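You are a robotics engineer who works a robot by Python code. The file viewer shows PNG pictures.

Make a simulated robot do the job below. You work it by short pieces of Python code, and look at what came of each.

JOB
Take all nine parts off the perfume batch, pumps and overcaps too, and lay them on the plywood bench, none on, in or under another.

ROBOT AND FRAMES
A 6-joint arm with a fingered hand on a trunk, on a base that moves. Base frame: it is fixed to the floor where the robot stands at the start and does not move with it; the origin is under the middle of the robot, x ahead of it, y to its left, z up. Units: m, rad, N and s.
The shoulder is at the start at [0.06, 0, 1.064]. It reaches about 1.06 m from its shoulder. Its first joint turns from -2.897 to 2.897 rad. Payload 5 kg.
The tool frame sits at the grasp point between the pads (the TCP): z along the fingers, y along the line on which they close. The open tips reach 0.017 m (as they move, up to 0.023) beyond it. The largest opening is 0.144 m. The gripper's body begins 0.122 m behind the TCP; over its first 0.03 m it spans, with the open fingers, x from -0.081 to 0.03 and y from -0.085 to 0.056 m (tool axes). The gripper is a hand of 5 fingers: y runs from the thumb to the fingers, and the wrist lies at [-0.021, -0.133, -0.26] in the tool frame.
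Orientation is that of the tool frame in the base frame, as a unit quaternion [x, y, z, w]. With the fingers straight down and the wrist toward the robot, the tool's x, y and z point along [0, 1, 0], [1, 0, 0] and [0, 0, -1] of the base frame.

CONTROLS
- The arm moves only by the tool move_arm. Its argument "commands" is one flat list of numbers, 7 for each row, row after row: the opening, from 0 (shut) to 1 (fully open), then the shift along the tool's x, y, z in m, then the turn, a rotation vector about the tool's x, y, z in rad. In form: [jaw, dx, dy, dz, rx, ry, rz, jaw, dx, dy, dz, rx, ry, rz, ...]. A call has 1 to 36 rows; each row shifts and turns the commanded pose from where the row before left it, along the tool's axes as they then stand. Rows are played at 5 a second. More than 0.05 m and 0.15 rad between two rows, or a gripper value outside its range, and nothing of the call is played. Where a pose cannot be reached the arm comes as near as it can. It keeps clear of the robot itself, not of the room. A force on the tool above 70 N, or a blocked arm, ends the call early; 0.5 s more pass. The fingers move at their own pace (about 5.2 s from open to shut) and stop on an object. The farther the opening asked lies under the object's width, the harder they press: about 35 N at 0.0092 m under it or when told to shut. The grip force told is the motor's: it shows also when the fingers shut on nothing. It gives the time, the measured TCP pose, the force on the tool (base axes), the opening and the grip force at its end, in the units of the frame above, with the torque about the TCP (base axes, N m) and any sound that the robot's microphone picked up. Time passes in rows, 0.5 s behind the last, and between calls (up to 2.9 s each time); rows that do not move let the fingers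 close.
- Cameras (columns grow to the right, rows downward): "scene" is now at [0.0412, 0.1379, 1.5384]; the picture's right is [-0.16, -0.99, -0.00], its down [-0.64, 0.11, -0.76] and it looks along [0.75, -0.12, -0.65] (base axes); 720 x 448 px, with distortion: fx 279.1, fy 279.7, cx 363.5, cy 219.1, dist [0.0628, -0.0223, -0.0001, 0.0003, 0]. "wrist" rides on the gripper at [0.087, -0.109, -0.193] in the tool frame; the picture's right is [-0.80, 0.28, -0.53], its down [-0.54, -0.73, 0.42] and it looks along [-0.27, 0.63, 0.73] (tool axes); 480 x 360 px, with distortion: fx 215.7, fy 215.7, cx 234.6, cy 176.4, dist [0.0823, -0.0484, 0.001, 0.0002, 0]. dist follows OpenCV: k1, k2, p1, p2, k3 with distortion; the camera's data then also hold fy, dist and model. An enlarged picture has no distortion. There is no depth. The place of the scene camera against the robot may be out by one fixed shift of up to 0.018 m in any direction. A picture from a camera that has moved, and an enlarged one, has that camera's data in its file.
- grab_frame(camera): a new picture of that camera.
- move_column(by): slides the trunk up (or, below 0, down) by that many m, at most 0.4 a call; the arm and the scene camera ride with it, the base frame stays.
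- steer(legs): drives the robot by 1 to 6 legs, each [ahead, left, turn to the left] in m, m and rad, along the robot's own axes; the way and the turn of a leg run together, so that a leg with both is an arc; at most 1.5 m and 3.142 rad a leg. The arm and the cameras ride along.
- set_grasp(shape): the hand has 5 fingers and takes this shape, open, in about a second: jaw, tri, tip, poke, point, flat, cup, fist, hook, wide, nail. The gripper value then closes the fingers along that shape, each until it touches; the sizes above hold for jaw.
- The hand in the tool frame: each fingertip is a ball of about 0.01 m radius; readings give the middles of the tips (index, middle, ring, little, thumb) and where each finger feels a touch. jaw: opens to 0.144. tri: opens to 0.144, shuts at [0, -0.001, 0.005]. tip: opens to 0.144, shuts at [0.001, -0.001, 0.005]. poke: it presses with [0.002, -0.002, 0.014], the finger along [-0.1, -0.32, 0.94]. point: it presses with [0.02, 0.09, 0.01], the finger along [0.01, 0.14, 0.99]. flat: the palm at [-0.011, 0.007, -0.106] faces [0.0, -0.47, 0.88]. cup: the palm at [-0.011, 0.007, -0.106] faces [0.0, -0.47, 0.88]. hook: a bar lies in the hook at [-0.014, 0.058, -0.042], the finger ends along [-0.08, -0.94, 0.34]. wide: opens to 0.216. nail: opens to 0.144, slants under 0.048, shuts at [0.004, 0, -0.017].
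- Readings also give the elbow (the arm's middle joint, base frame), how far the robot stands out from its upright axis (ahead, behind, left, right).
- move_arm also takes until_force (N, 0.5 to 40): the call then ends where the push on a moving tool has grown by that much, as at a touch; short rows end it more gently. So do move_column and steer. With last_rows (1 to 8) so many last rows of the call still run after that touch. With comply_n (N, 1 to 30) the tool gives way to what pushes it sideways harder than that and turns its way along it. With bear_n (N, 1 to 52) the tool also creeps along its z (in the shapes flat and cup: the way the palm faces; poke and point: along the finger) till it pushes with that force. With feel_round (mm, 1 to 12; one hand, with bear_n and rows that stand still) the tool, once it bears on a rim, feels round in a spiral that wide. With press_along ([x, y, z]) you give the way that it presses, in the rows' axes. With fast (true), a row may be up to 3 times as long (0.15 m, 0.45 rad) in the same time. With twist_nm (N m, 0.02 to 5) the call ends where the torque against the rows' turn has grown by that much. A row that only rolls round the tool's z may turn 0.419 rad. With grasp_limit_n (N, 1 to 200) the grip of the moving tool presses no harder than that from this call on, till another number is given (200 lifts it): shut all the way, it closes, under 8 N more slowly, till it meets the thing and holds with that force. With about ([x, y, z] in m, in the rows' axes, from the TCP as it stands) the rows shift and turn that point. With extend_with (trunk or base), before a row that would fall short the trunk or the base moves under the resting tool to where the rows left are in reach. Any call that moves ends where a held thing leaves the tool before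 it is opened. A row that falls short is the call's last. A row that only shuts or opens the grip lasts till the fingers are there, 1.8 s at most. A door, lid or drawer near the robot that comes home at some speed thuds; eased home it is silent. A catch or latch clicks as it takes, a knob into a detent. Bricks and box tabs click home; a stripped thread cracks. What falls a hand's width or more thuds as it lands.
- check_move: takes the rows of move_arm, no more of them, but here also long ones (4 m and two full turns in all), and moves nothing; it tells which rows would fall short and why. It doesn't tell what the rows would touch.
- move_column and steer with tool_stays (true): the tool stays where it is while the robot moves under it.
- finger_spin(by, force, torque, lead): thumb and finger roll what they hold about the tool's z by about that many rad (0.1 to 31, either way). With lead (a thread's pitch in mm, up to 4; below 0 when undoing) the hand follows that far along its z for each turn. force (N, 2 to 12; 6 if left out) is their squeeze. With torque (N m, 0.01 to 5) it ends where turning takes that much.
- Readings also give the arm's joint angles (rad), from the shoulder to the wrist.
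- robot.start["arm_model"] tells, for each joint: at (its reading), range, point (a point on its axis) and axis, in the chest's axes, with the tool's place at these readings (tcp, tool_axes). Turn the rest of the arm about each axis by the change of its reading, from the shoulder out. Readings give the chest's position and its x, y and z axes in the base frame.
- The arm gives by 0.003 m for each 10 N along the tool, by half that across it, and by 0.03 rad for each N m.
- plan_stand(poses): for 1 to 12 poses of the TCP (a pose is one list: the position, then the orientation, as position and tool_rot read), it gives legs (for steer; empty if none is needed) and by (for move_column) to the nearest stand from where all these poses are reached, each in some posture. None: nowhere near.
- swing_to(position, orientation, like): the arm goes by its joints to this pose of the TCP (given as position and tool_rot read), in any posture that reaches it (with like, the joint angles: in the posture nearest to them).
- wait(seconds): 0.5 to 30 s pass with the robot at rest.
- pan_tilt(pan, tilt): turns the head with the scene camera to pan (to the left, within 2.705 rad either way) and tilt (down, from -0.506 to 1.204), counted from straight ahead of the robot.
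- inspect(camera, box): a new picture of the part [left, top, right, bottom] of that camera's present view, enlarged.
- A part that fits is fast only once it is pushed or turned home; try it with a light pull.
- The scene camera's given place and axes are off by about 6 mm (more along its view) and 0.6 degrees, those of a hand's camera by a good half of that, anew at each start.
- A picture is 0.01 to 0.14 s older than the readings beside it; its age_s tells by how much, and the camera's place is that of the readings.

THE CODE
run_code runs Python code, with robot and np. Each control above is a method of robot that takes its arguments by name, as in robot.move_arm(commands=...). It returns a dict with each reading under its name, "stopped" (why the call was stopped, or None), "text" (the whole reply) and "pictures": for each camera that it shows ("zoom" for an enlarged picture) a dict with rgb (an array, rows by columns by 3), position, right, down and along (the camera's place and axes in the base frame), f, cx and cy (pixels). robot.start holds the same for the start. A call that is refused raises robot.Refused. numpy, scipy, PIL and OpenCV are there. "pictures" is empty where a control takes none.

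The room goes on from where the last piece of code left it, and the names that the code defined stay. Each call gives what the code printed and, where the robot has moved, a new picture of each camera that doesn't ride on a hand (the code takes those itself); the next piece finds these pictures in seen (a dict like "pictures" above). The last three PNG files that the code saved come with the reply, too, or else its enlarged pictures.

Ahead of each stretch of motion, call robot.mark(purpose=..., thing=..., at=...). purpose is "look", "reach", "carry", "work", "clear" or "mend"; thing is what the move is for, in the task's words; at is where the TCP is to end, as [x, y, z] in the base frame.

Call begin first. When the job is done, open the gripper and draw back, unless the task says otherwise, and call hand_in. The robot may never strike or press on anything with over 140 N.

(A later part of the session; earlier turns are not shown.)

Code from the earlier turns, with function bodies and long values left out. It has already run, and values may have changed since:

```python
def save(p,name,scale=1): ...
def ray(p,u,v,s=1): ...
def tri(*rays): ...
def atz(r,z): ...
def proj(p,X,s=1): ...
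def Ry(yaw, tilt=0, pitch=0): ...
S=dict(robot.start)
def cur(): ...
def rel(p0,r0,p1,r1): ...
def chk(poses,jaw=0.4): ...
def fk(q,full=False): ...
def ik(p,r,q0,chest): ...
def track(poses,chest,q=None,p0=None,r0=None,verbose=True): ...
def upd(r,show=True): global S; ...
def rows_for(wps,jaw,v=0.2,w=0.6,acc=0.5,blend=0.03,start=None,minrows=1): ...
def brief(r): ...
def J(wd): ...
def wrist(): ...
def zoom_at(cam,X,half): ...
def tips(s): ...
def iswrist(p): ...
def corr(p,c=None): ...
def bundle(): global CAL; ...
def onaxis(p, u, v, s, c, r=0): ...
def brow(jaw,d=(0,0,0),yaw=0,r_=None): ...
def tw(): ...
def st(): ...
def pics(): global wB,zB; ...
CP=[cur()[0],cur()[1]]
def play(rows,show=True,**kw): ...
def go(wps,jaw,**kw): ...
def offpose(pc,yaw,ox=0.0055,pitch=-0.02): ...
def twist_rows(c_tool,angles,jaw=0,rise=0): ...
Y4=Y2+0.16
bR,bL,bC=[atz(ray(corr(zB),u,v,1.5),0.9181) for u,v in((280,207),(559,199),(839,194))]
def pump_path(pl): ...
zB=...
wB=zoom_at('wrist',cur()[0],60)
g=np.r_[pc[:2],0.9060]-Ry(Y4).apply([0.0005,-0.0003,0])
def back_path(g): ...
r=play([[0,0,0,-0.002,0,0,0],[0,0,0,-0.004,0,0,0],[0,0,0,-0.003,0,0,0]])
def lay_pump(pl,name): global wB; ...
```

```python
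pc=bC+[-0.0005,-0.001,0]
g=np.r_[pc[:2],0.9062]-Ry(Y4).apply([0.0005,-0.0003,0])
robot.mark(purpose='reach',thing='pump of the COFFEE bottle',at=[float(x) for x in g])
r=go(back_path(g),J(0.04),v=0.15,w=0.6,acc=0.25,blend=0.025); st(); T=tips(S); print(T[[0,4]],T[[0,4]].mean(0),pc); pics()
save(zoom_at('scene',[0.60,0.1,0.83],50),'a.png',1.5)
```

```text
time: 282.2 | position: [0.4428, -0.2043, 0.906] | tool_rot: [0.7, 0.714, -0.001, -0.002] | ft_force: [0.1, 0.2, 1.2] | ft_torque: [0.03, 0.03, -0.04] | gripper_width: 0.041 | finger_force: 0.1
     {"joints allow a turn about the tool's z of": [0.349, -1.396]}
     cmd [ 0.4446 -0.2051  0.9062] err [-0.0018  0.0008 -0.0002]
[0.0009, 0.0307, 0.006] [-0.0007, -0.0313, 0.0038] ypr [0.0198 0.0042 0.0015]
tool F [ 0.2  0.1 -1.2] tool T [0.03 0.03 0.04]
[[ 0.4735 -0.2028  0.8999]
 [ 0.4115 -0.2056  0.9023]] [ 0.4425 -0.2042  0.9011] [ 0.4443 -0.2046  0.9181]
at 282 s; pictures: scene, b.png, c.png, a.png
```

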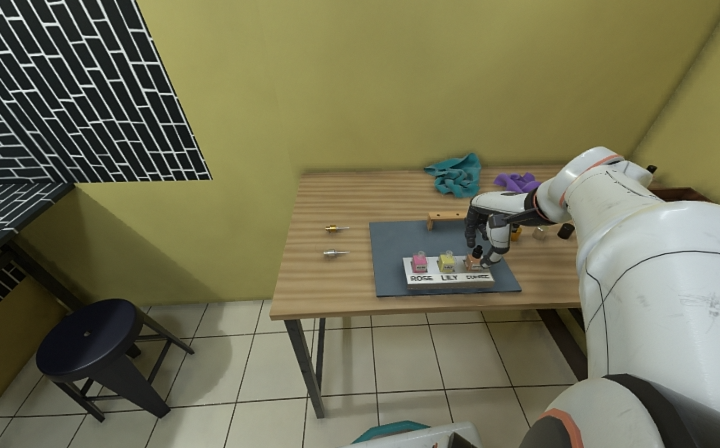

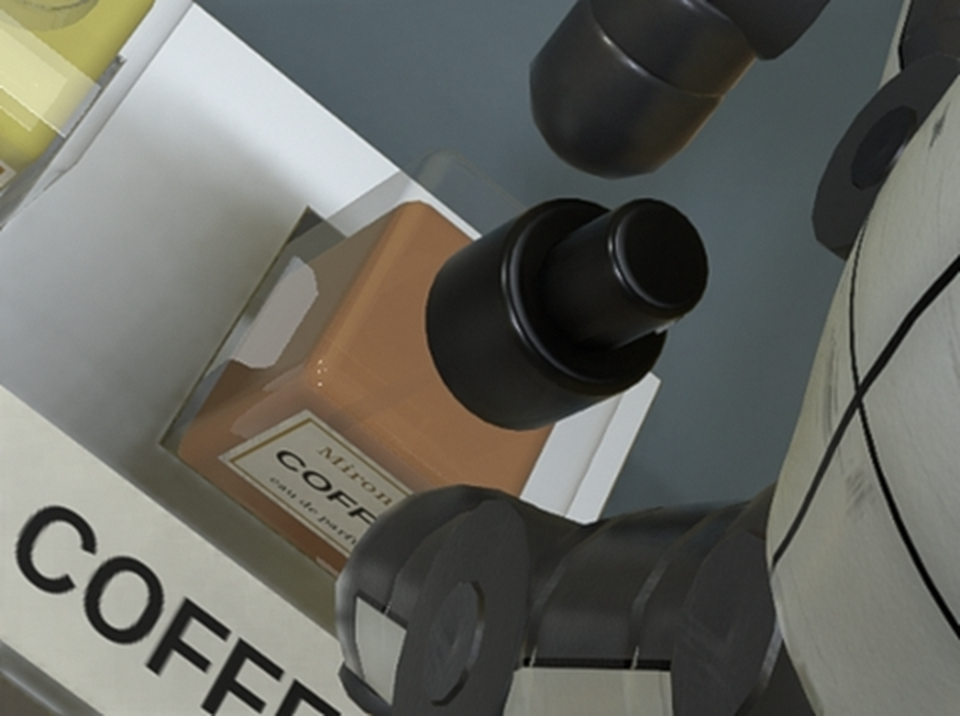

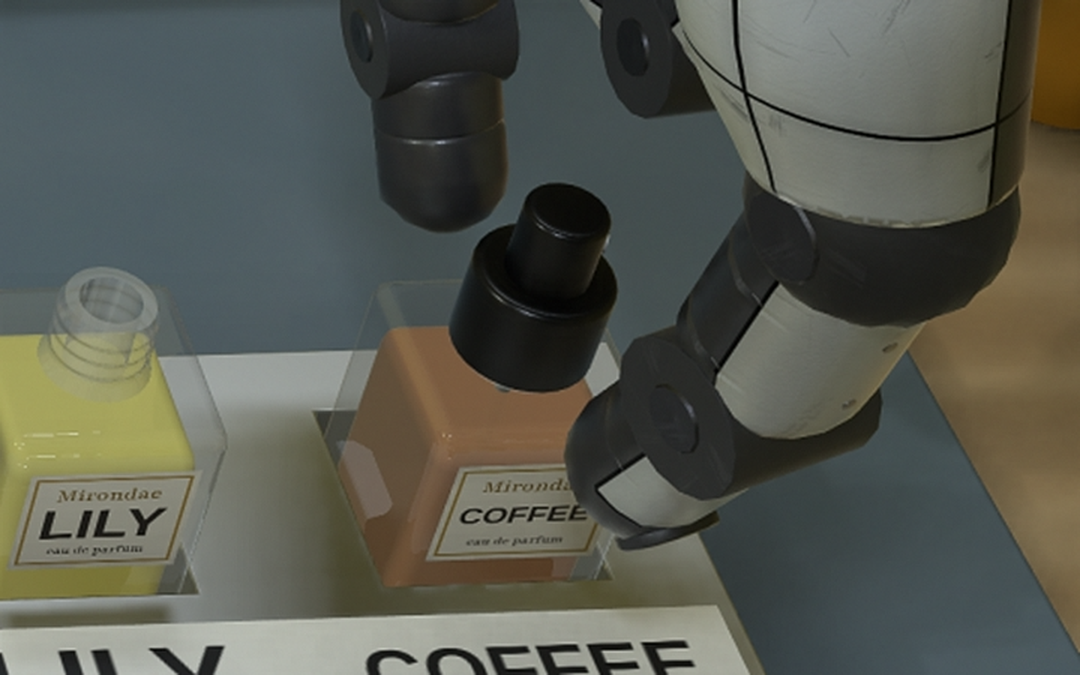

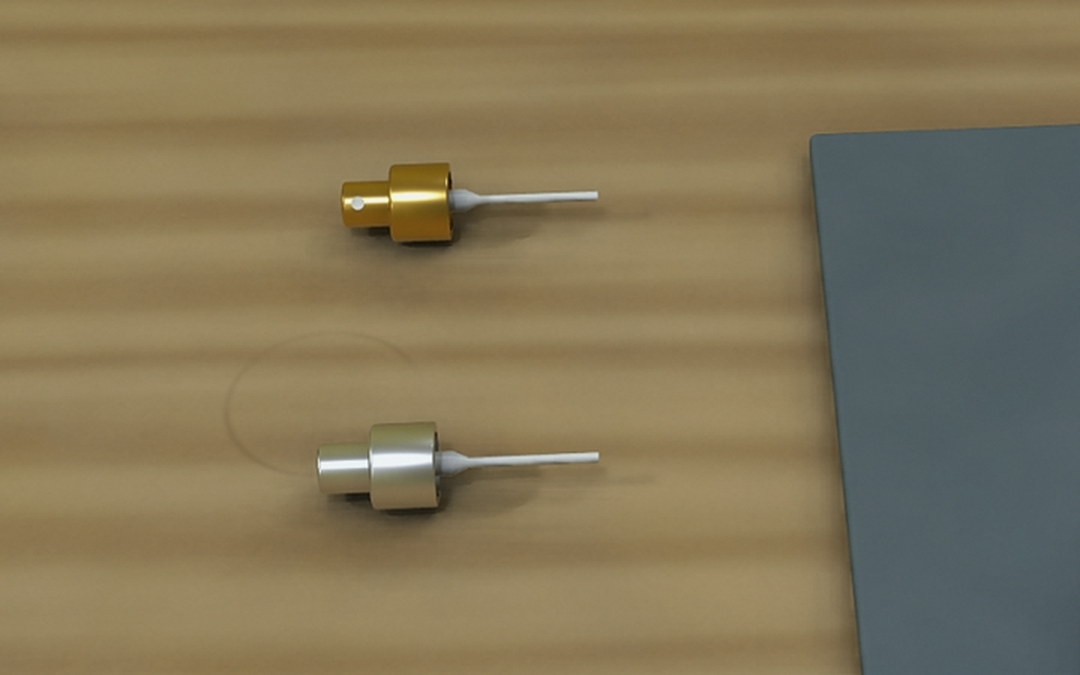

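```python
robot.mark(purpose='work',thing='pump of the COFFEE bottle',at=[float(x) for x in g])
r=upd(robot.finger_spin(by=-5.5,force=6),False); brief(r); st(); pics(); save(zB,'a.png',1.5)
if r['stopped'] is None and r['fingers rolled']<-5:
    r=upd(robot.finger_spin(by=-4.0,force=6),False); brief(r); st(); pics()
```

```text
time: 301.5 | position: [0.4427, -0.2041, 0.9057] | tool_rot: [0.7, 0.714, 0.0, -0.001] | ft_force: [0.5, 0.5, -0.5] | ft_torque: [0.01, 0.0, 0.0] | gripper_width: 0.0288 | finger_force: 0.2
     {'mean force': [0.24, -0.04, -0.05], 'fingers rolled': -5.463, 'strokes': 8}
[0.0006, 0.024, 0.0063] [-0.0013, -0.0233, 0.0042] ypr [0.0198 0.0014 0.0014]
tool F [0.5 0.5 0.5] tool T [-0.    0.01 -0.  ]
time: 318.4 | position: [0.4426, -0.2041, 0.9056] | tool_rot: [0.7, 0.714, 0.0, -0.001] | ft_force: [0.1, 0.2, 0.1] | ft_torque: [0.01, 0.04, 0.04] | gripper_width: 0.0243 | finger_force: 0.1
     {'stopped': 'it turns too hard, or the strokes slip, at about 0.12 N m', 'mean force': [0.44, 0.21, 0.28], 'fingers rolled': -3.927, 'strokes': 7}
[0.0018, 0.0233, 0.0058] [0.0002, -0.0232, 0.0041] ypr [0.0198 0.0014 0.0014]
tool F [ 0.2  0.1 -0.1] tool T [ 0.04  0.01 -0.04]
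at 318 s; pictures: scene, a.png, b.png, c.png
```

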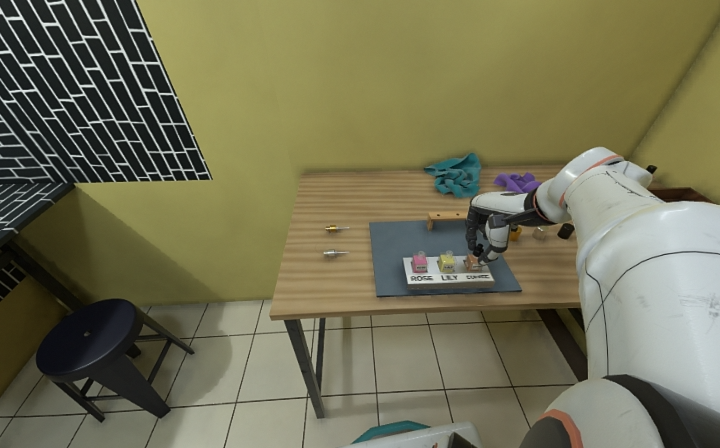

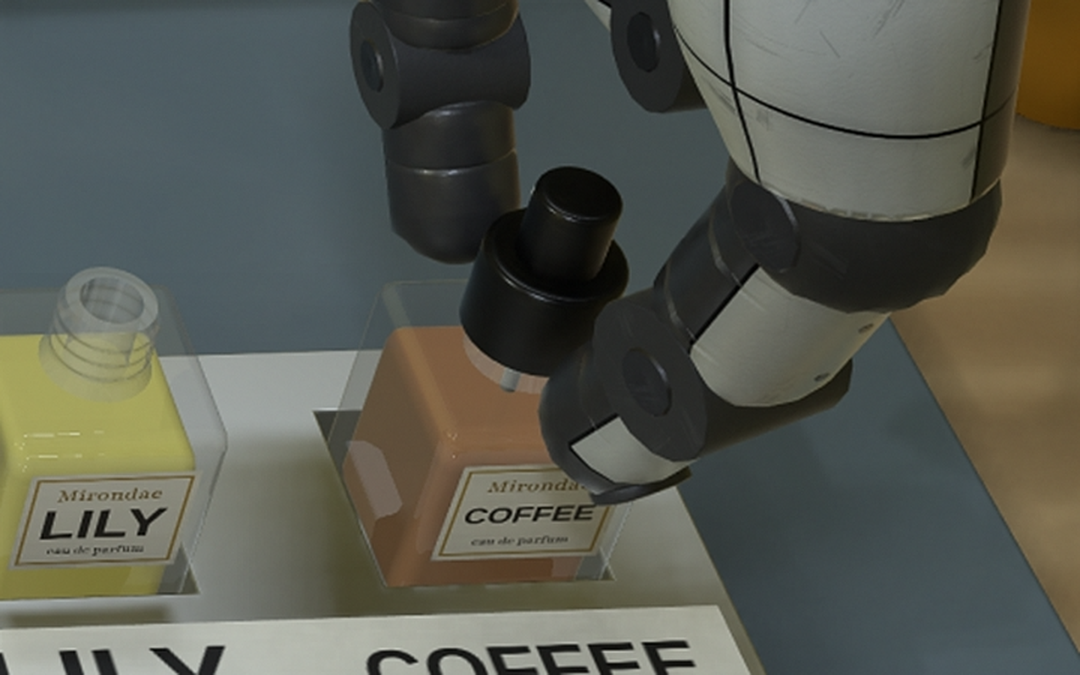

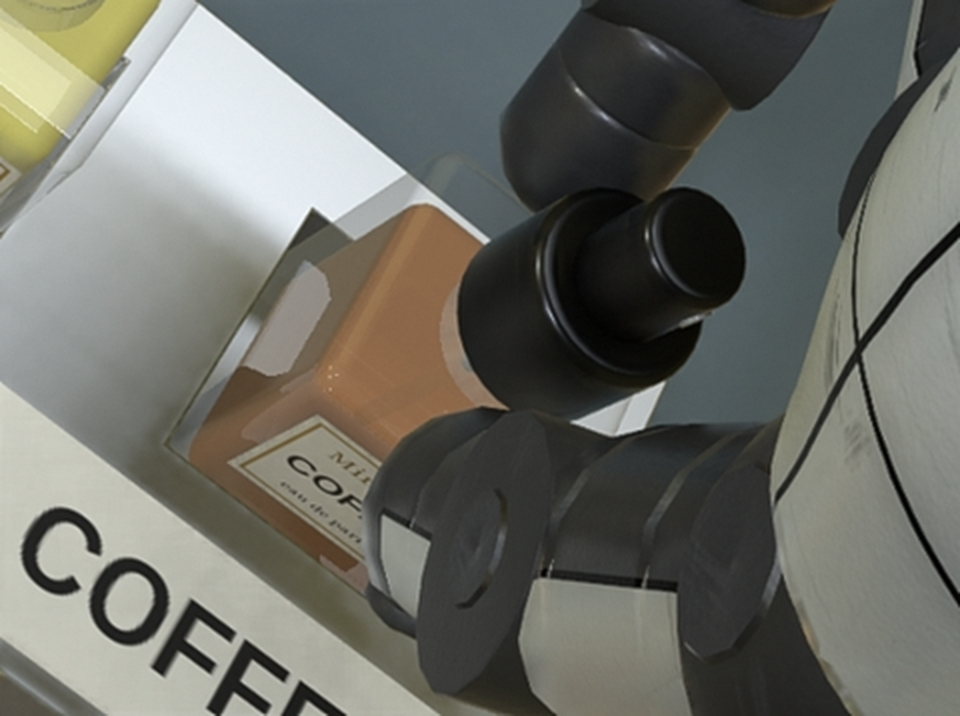

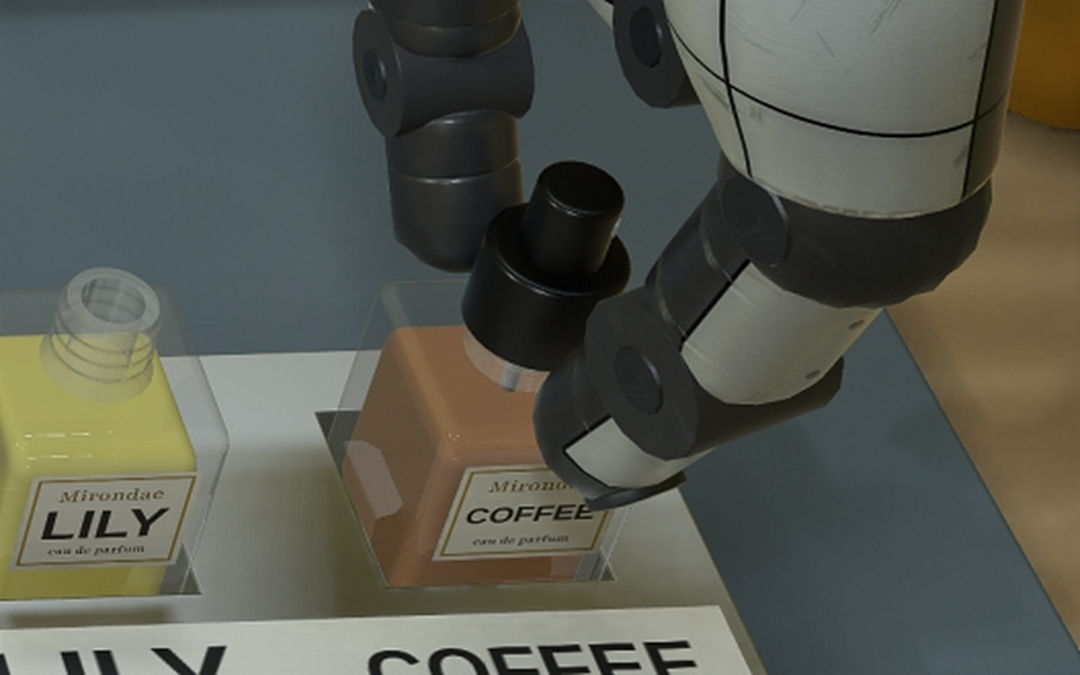

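```python
robot.mark(purpose='carry',thing='pump of the COFFEE bottle',at=[0.485,0.14,0.832])
r=play([[0,0,0,0,0,0,0]],grasp_limit_n=7); st()
r=play([[0,0,0,-0.002,0,0,0],[0,0,0,-0.004,0,0,0],[0,0,0,-0.003,0,0,0]]); st(); pics()
```

```text
time: 319.7 | position: [0.4428, -0.2039, 0.9057] | tool_rot: [0.7, 0.714, 0.0, -0.001] | ft_force: [0.5, 0.9, -0.4] | ft_torque: [-0.01, -0.05, -0.01] | gripper_width: 0.0158 | finger_force: 7.1
     {'mean force': [0.71, 0.06, 0.24], 'touch': [[0.0001, 0.0112, 0.006], None, None, None, [-0.0005, -0.0089, 0.0038]], "joints allow a turn about the tool's z of": [0.349, -1.396]}
     cmd [ 0.4446 -0.2051  0.9062] err [-0.0018  0.0012 -0.0005]
[0.0002, 0.0176, 0.0064] [0.0005, -0.0182, 0.0032] ypr [0.0198 0.0014 0.0014]
tool F [0.9 0.5 0.4] tool T [-0.05 -0.01  0.01]
time: 320.8 | position: [0.4432, -0.204, 0.9141] | tool_rot: [0.7, 0.714, -0.001, -0.001] | ft_force: [-0.4, 0.0, -1.5] | ft_torque: [0.04, 0.0, 0.01] | gripper_width: 0.0161 | finger_force: 6.7
     {'touch': [[0.0005, 0.0106, 0.006], None, None, None, [-0.0014, -0.0093, 0.0046]], "joints allow a turn about the tool's z of": [4.363, -1.396]}
     cmd [ 0.4446 -0.2051  0.9152] err [-0.0014  0.0011 -0.0011]
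[0.0002, 0.0176, 0.0064] [0.0005, -0.0182, 0.0032] ypr [0.0198 0.0028 0.    ]
tool F [ 0.  -0.4  1.5] tool T [-0.    0.04 -0.01]
at 321 s; pictures: scene, b.png, c.png
```

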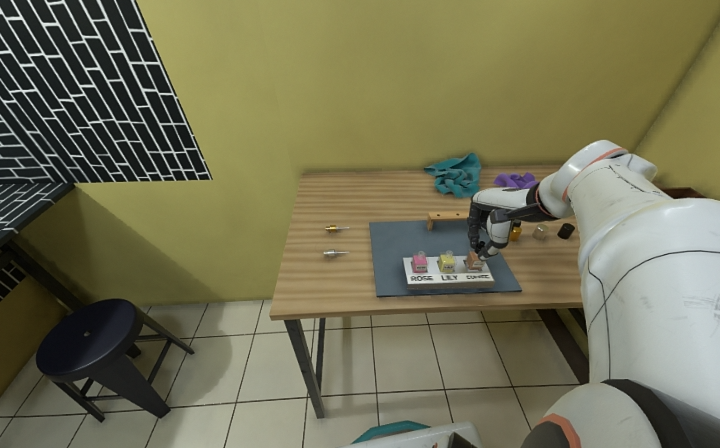

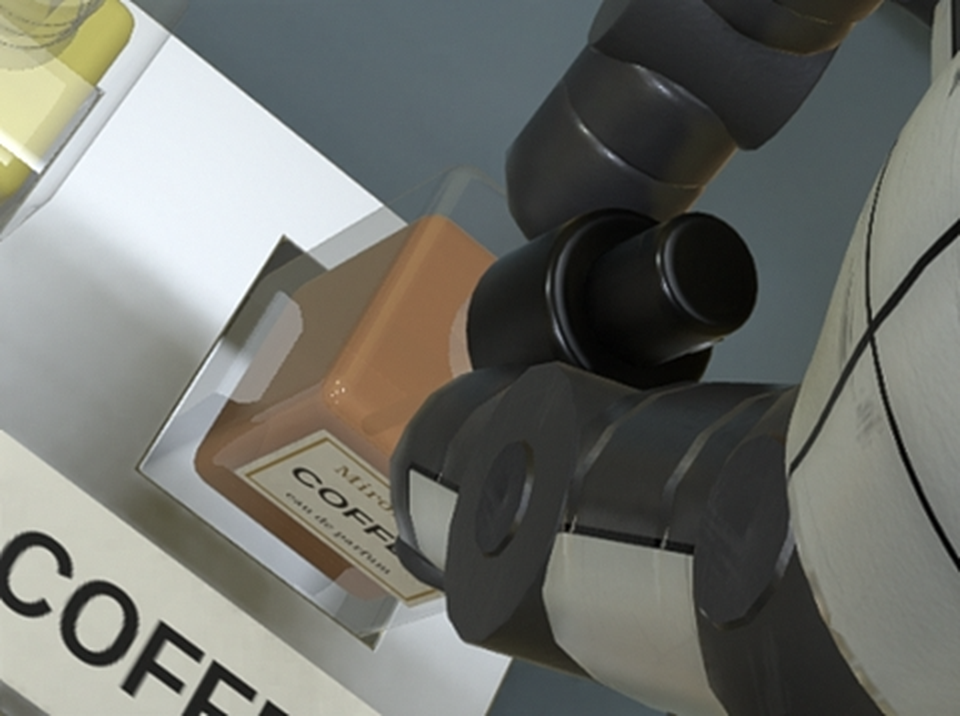

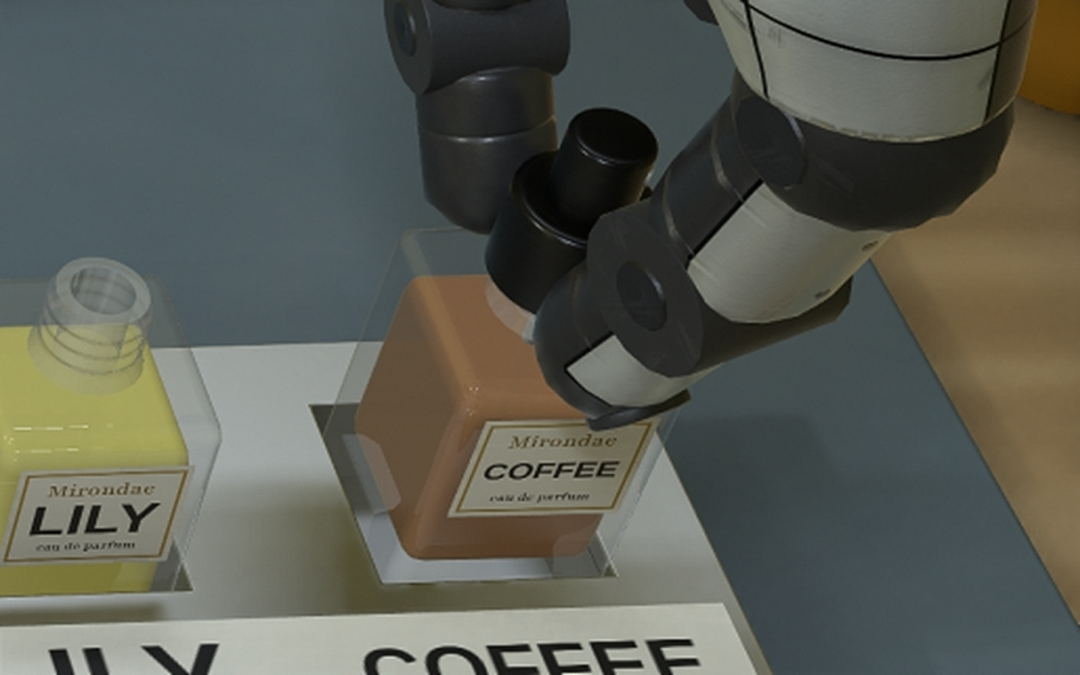

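```python
robot.mark(purpose='work',thing='pump of the COFFEE bottle',at=[float(x) for x in g])
r=play([[0,0.0001,0,0.003,0,0,0]]*3,until_force=3); st()
r=upd(robot.finger_spin(by=-2.5,force=6),False); brief(r); st(); pics()
```

```text
time: 321.8 | position: [0.4429, -0.204, 0.9071] | tool_rot: [0.7, 0.714, 0.0, -0.001] | ft_force: [0.6, 0.2, -0.6] | ft_torque: [0.05, -0.02, -0.05] | gripper_width: 0.0161 | finger_force: 7.4
     {'touch': [[-0.0001, 0.0108, 0.0052], None, None, None, [-0.0008, -0.0086, 0.0042]], "joints allow a turn about the tool's z of": [0.349, -1.396]}
     cmd [ 0.4446 -0.2048  0.9062] err [-0.0017  0.0008  0.0009]
[0.0002, 0.0176, 0.0064] [0.0005, -0.0182, 0.0032] ypr [0.0198 0.0014 0.0014]
tool F [0.2 0.6 0.6] tool T [-0.02  0.05  0.05]
time: 332.6 | position: [0.4428, -0.204, 0.9076] | tool_rot: [0.7, 0.714, 0.0, -0.001] | ft_force: [-0.3, -0.2, -0.6] | ft_torque: [0.03, 0.01, 0.0] | gripper_width: 0.024 | finger_force: 0.1
     {'fingers rolled': -2.443, 'strokes': 5}
[0.0022, 0.0228, 0.0056] [-0.0007, -0.023, 0.0035] ypr [0.0198 0.0014 0.0014]
tool F [-0.2 -0.3  0.6] tool T [ 0.01  0.03 -0.  ]
at 333 s; pictures: scene, b.png, c.png
```

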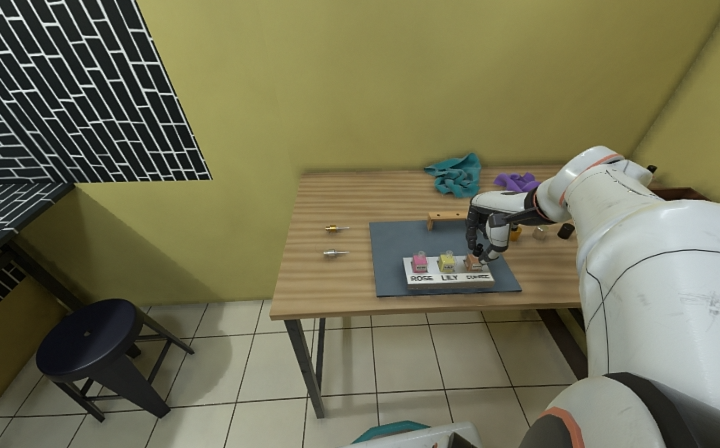

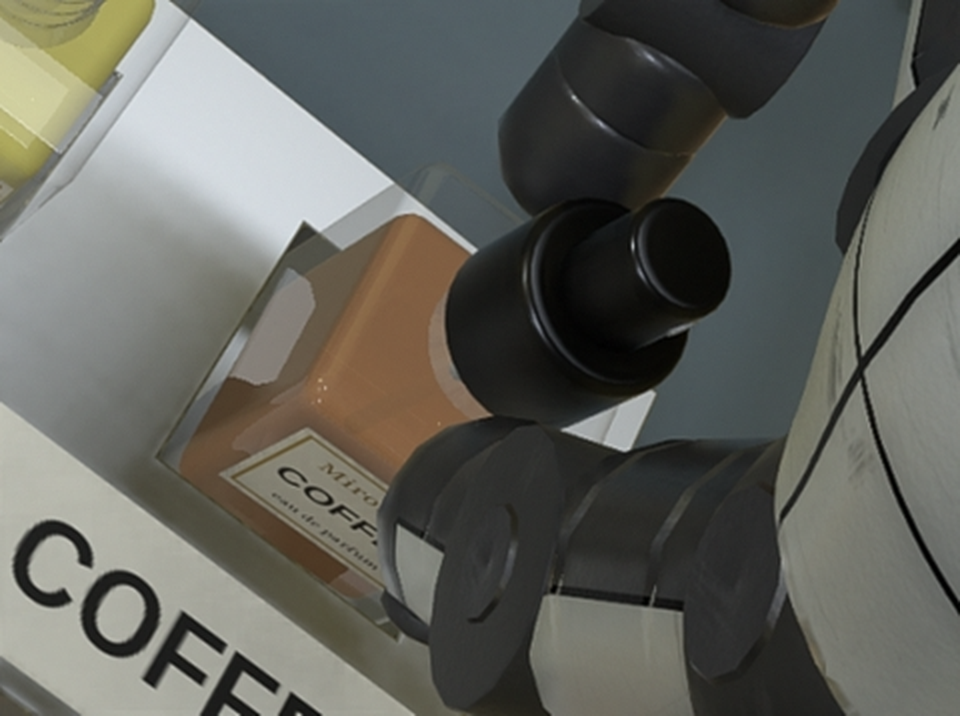

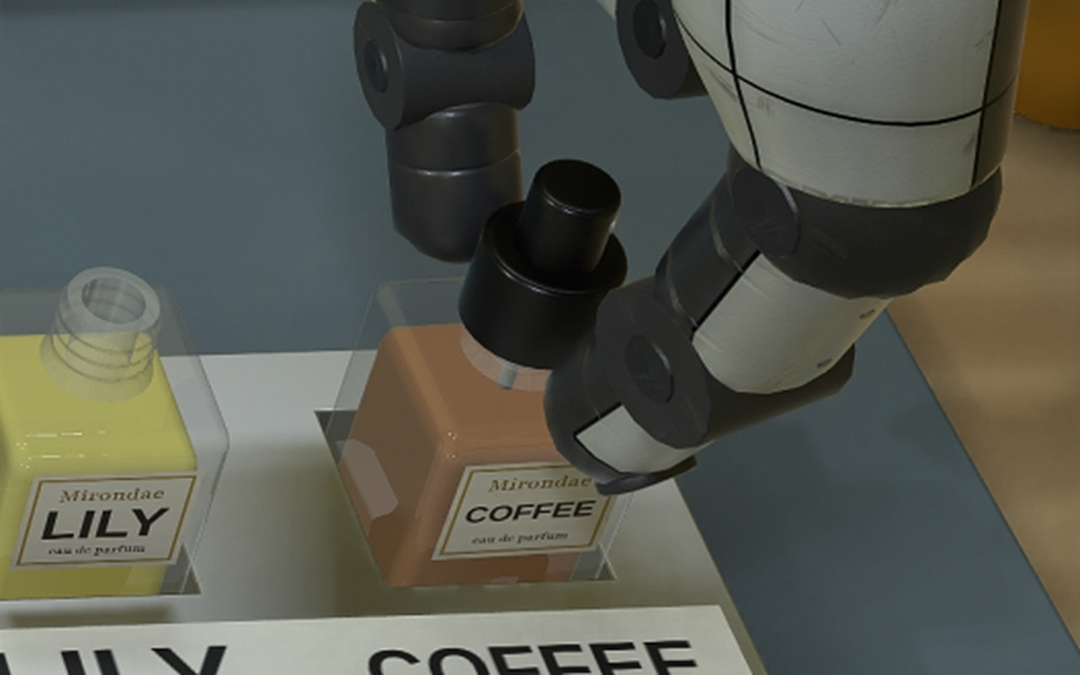

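```python
r=play([[0,0,0,0,0,0,0]],grasp_limit_n=10); st()
r=play([brow(0,yaw=0.07)]*3+[brow(0,[0,0,0.0015],yaw=0.05)]*4); st(); pics()
```

```text
time: 333.9 | position: [0.4431, -0.2039, 0.907] | tool_rot: [0.7, 0.714, 0.0, -0.001] | ft_force: [2.0, 0.6, -0.2] | ft_torque: [0.05, -0.01, 0.0] | gripper_width: 0.0159 | finger_force: 9.5
     {'mean force': [0.28, 0.06, -0.01], 'touch': [[-0.0001, 0.0097, 0.0062], None, None, None, [0.0002, -0.0101, 0.0037]], "joints allow a turn about the tool's z of": [0.349, -1.396]}
     cmd [ 0.4446 -0.2048  0.9062] err [-0.0015  0.0009  0.0008]
[0.0019, 0.0174, 0.0057] [0.0002, -0.0194, 0.0045] ypr [0.0198 0.0014 0.0014]
tool F [0.6 2.  0.2] tool T [-0.01  0.05 -0.  ]
time: 335.8 | position: [0.4433, -0.2043, 0.9109] | tool_rot: [0.542, 0.84, 0.003, 0.0] | ft_force: [1.3, 0.5, -1.7] | ft_torque: [0.01, -0.03, -0.02] | gripper_width: 0.016 | finger_force: 4.4
     {'touch': [[-0.0012, 0.0094, 0.007], None, None, None, [-0.0039, -0.0095, 0.003]], "joints allow a turn about the tool's z of": [0.873, -1.047]}
     cmd [ 0.4446 -0.2048  0.9122] err [-0.0013  0.0005 -0.0013]
[0.0005, 0.0174, 0.0057] [-0.0005, -0.0176, 0.0043] ypr [ 0.4247 -0.005   0.0033]
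tool F [-0.1  1.4  1.7] tool T [-0.03 -0.    0.02]
at 336 s; pictures: scene, b.png, c.png
```

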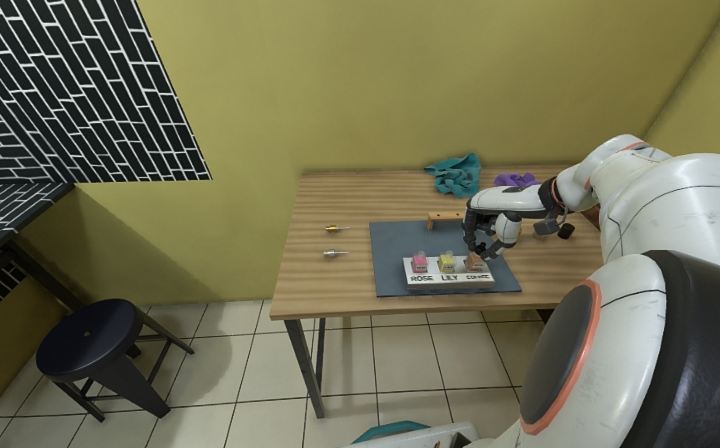

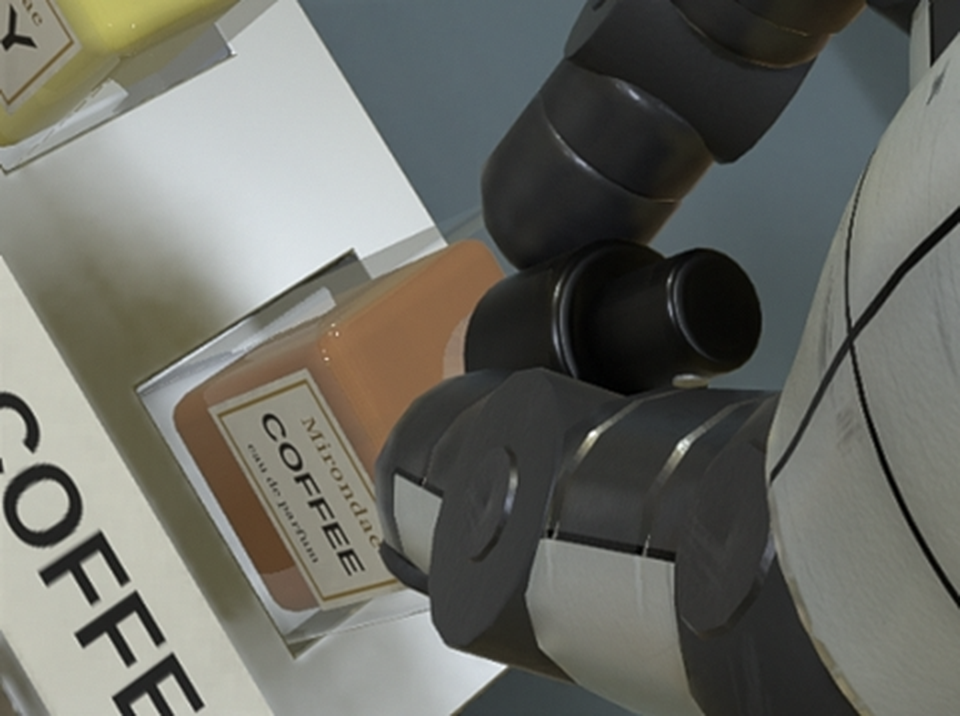

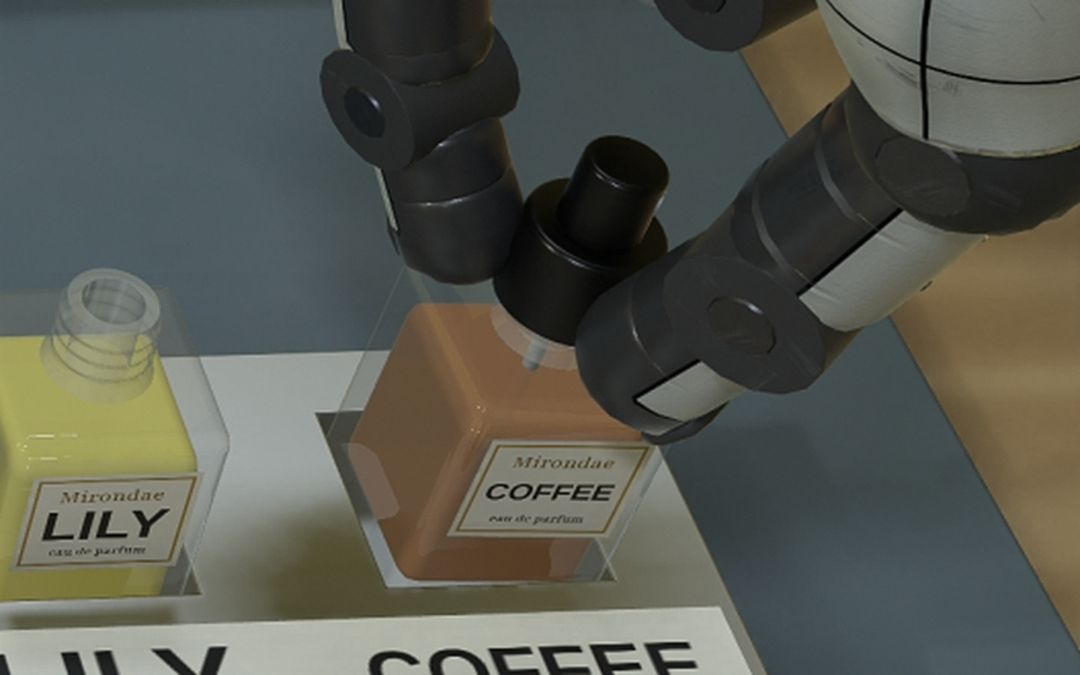

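```python
robot.mark(purpose='mend',thing='pump of the COFFEE bottle',at=[float(x) for x in g])
r=play([brow(0,[0.0002,0,-0.0016],yaw=-0.06)]*3+[brow(0,yaw=-0.1)]*2); st(); pics()
save(zoom_at('scene',g+[0,0,-0.004],20),'a.png',1.5)
```

```text
time: 337.5 | position: [0.4448, -0.2044, 0.9077] | tool_rot: [0.691, 0.723, 0.002, 0.001] | ft_force: [0.6, 1.8, 2.2] | ft_torque: [0.0, -0.05, -0.03] | gripper_width: 0.0126 | finger_force: 10.0
     {'touch': [[0.001, 0.011, 0.0089], None, None, None, [-0.002, -0.009, 0.0038]], "joints allow a turn about the tool's z of": [0.349, -1.396]}
     cmd [ 0.4451 -0.2048  0.9074] err [-0.0003  0.0004  0.0003]
[0.0023, 0.0164, 0.0056] [-0.0005, -0.0176, 0.0043] ypr [ 0.0453 -0.0043  0.0013]
tool F [ 1.8  0.7 -2.2] tool T [-0.05 -0.    0.03]
at 338 s; pictures: scene, b.png, c.png, a.png
```

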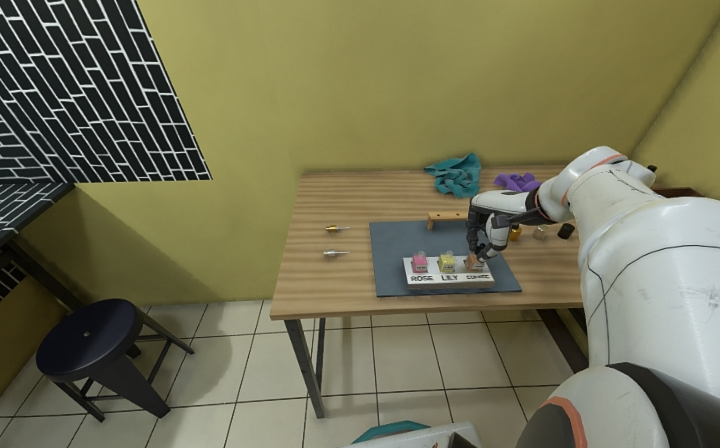

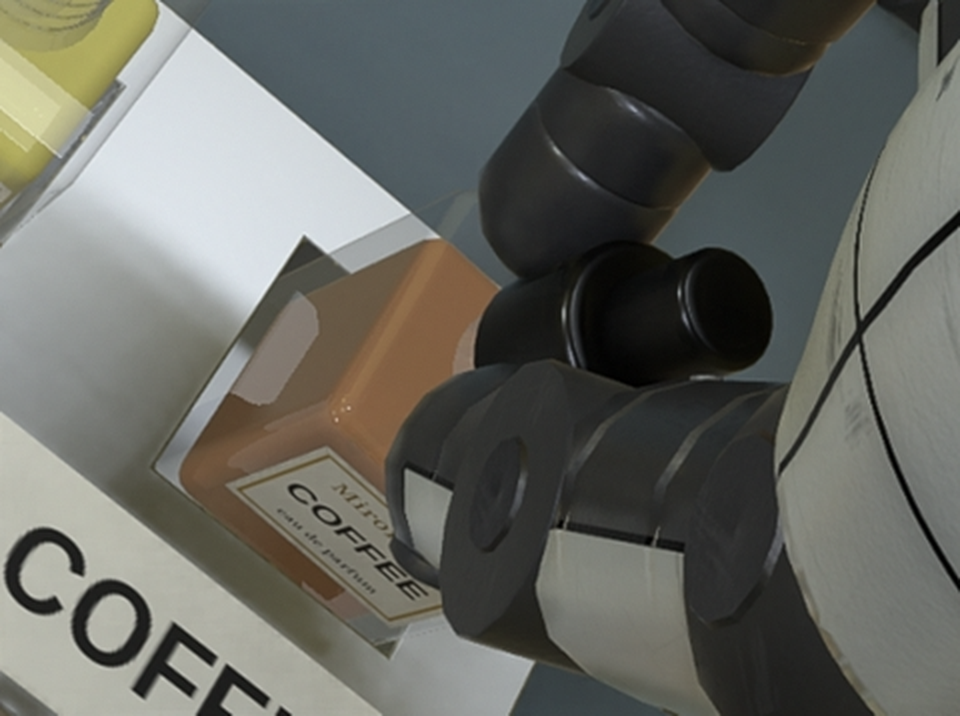

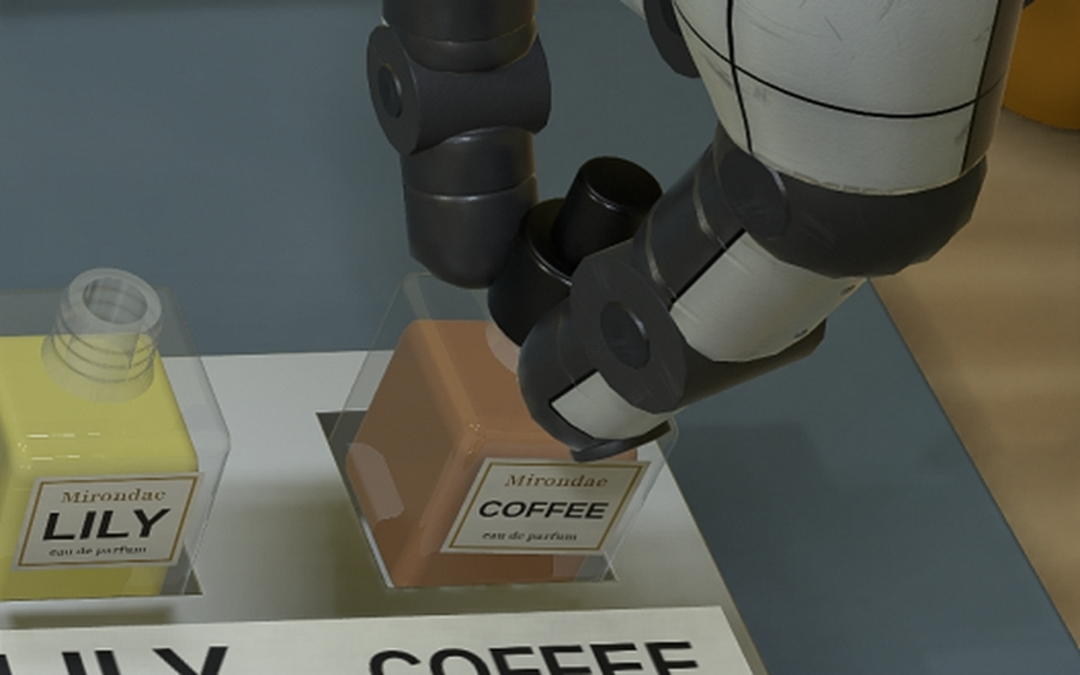

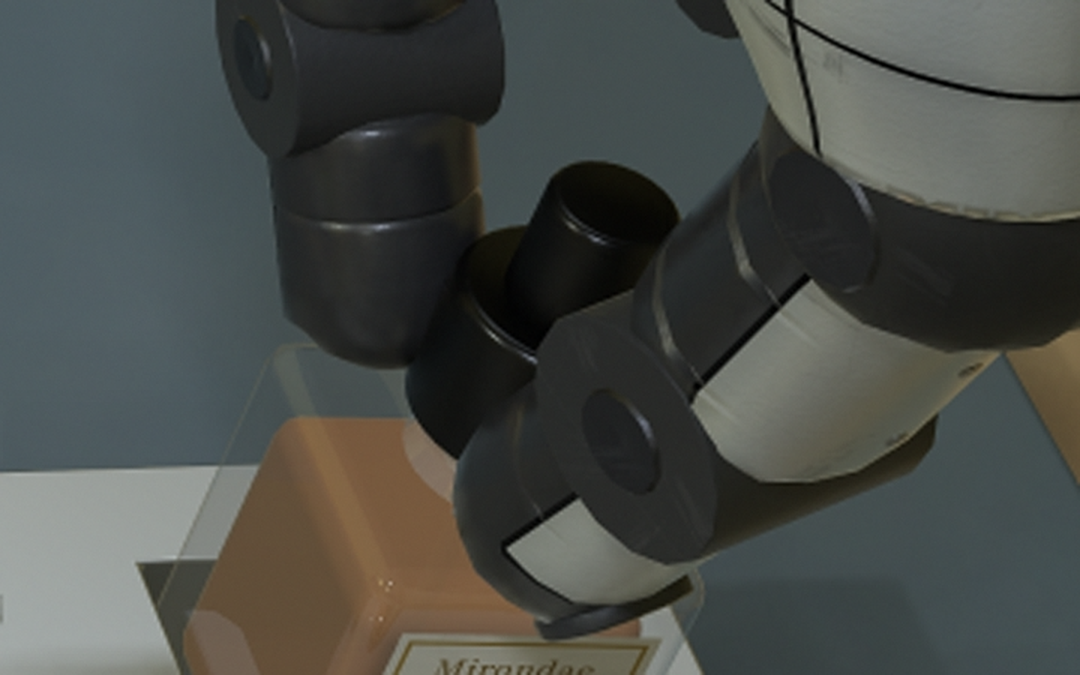

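```python
r=play([[J(0.036),0,0,0,0,0,0]]); st(); pics()
zA=zoom_at('scene',g+[0,0,-0.004],20); save(zA,'a.png',1.5)
```

```text
time: 339.1 | position: [0.4436, -0.2054, 0.907] | tool_rot: [0.691, 0.723, 0.0, 0.001] | ft_force: [0.2, 0.0, -0.2] | ft_torque: [0.0, -0.02, 0.0] | gripper_width: 0.0383 | finger_force: 0.0
     {'mean force': [0.3, 0.92, 1.47], "joints allow a turn about the tool's z of": [0.349, -1.396]}
     cmd [ 0.4451 -0.2048  0.9074] err [-0.0015 -0.0006 -0.0004]
[0.0004, 0.0289, 0.0048] [-0.0016, -0.0288, 0.004] ypr [ 0.0453 -0.0014 -0.0014]
tool F [-0.   0.2  0.2] tool T [-0.02 -0.    0.  ]
at 339 s; pictures: scene, b.png, c.png, a.png
```

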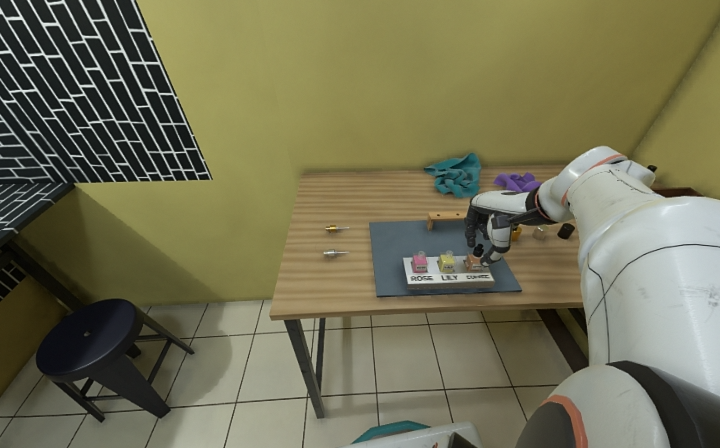

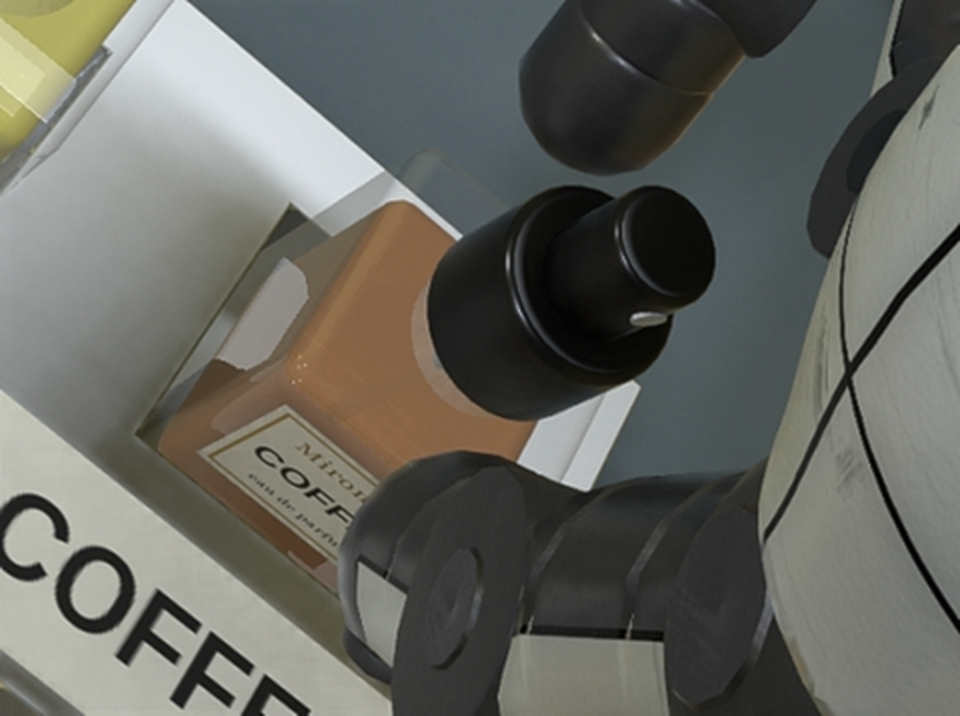

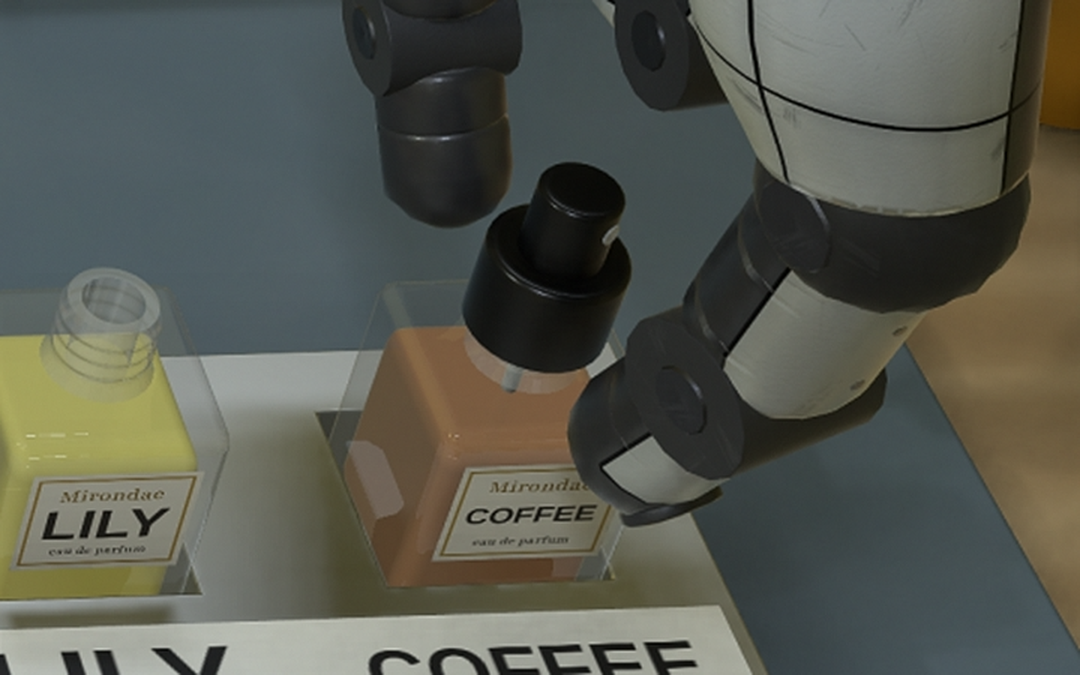

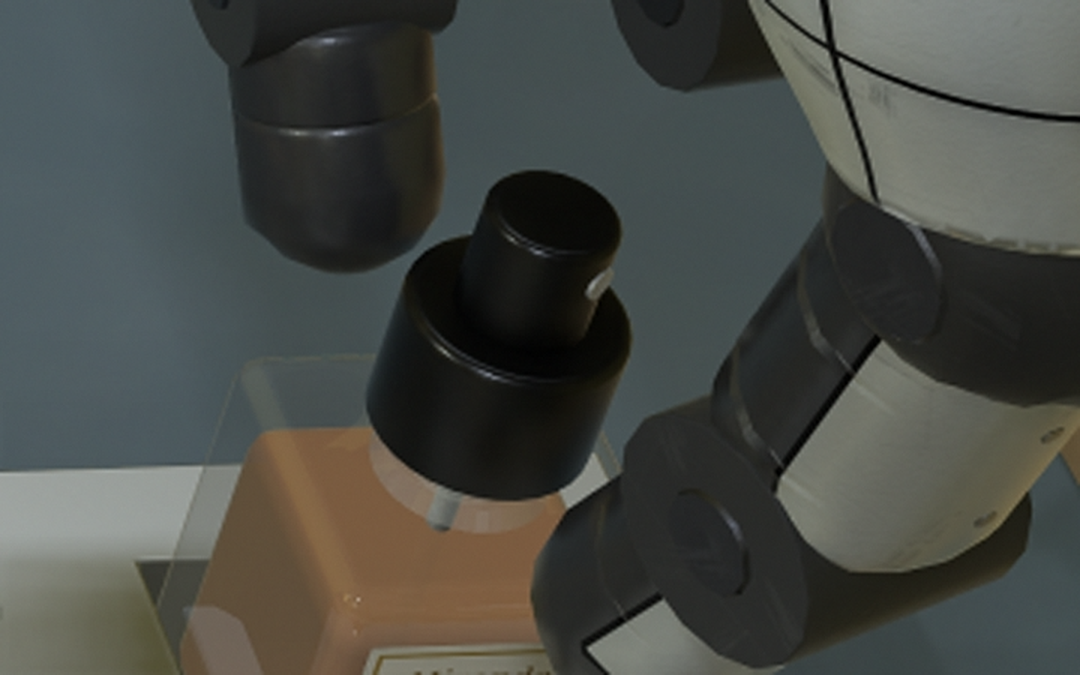

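```python
robot.mark(purpose='work',thing='pump of the COFFEE bottle',at=[float(x) for x in g])
r=upd(robot.finger_spin(by=-2.0,force=11),False); brief(r); st(); pics()
zA=zoom_at('scene',g+[0,0,-0.004],20); save(zA,'a.png',1.5)
```

```text
time: 346.4 | position: [0.4438, -0.2054, 0.9071] | tool_rot: [0.691, 0.723, 0.0, 0.002] | ft_force: [-0.2, 0.0, 0.1] | ft_torque: [0.02, -0.04, 0.02] | gripper_width: 0.0193 | finger_force: 0.0
     {'mean force': [0.4, -0.09, 0.1], 'fingers rolled': -1.99, 'strokes': 2}
[0.0085, 0.0197, 0.0065] [-0.0072, -0.0233, 0.0049] ypr [ 0.0453 -0.0028 -0.0029]
tool F [ 0.  -0.2 -0.1] tool T [-0.04  0.02 -0.02]
at 346 s; pictures: scene, b.png, c.png, a.png
```

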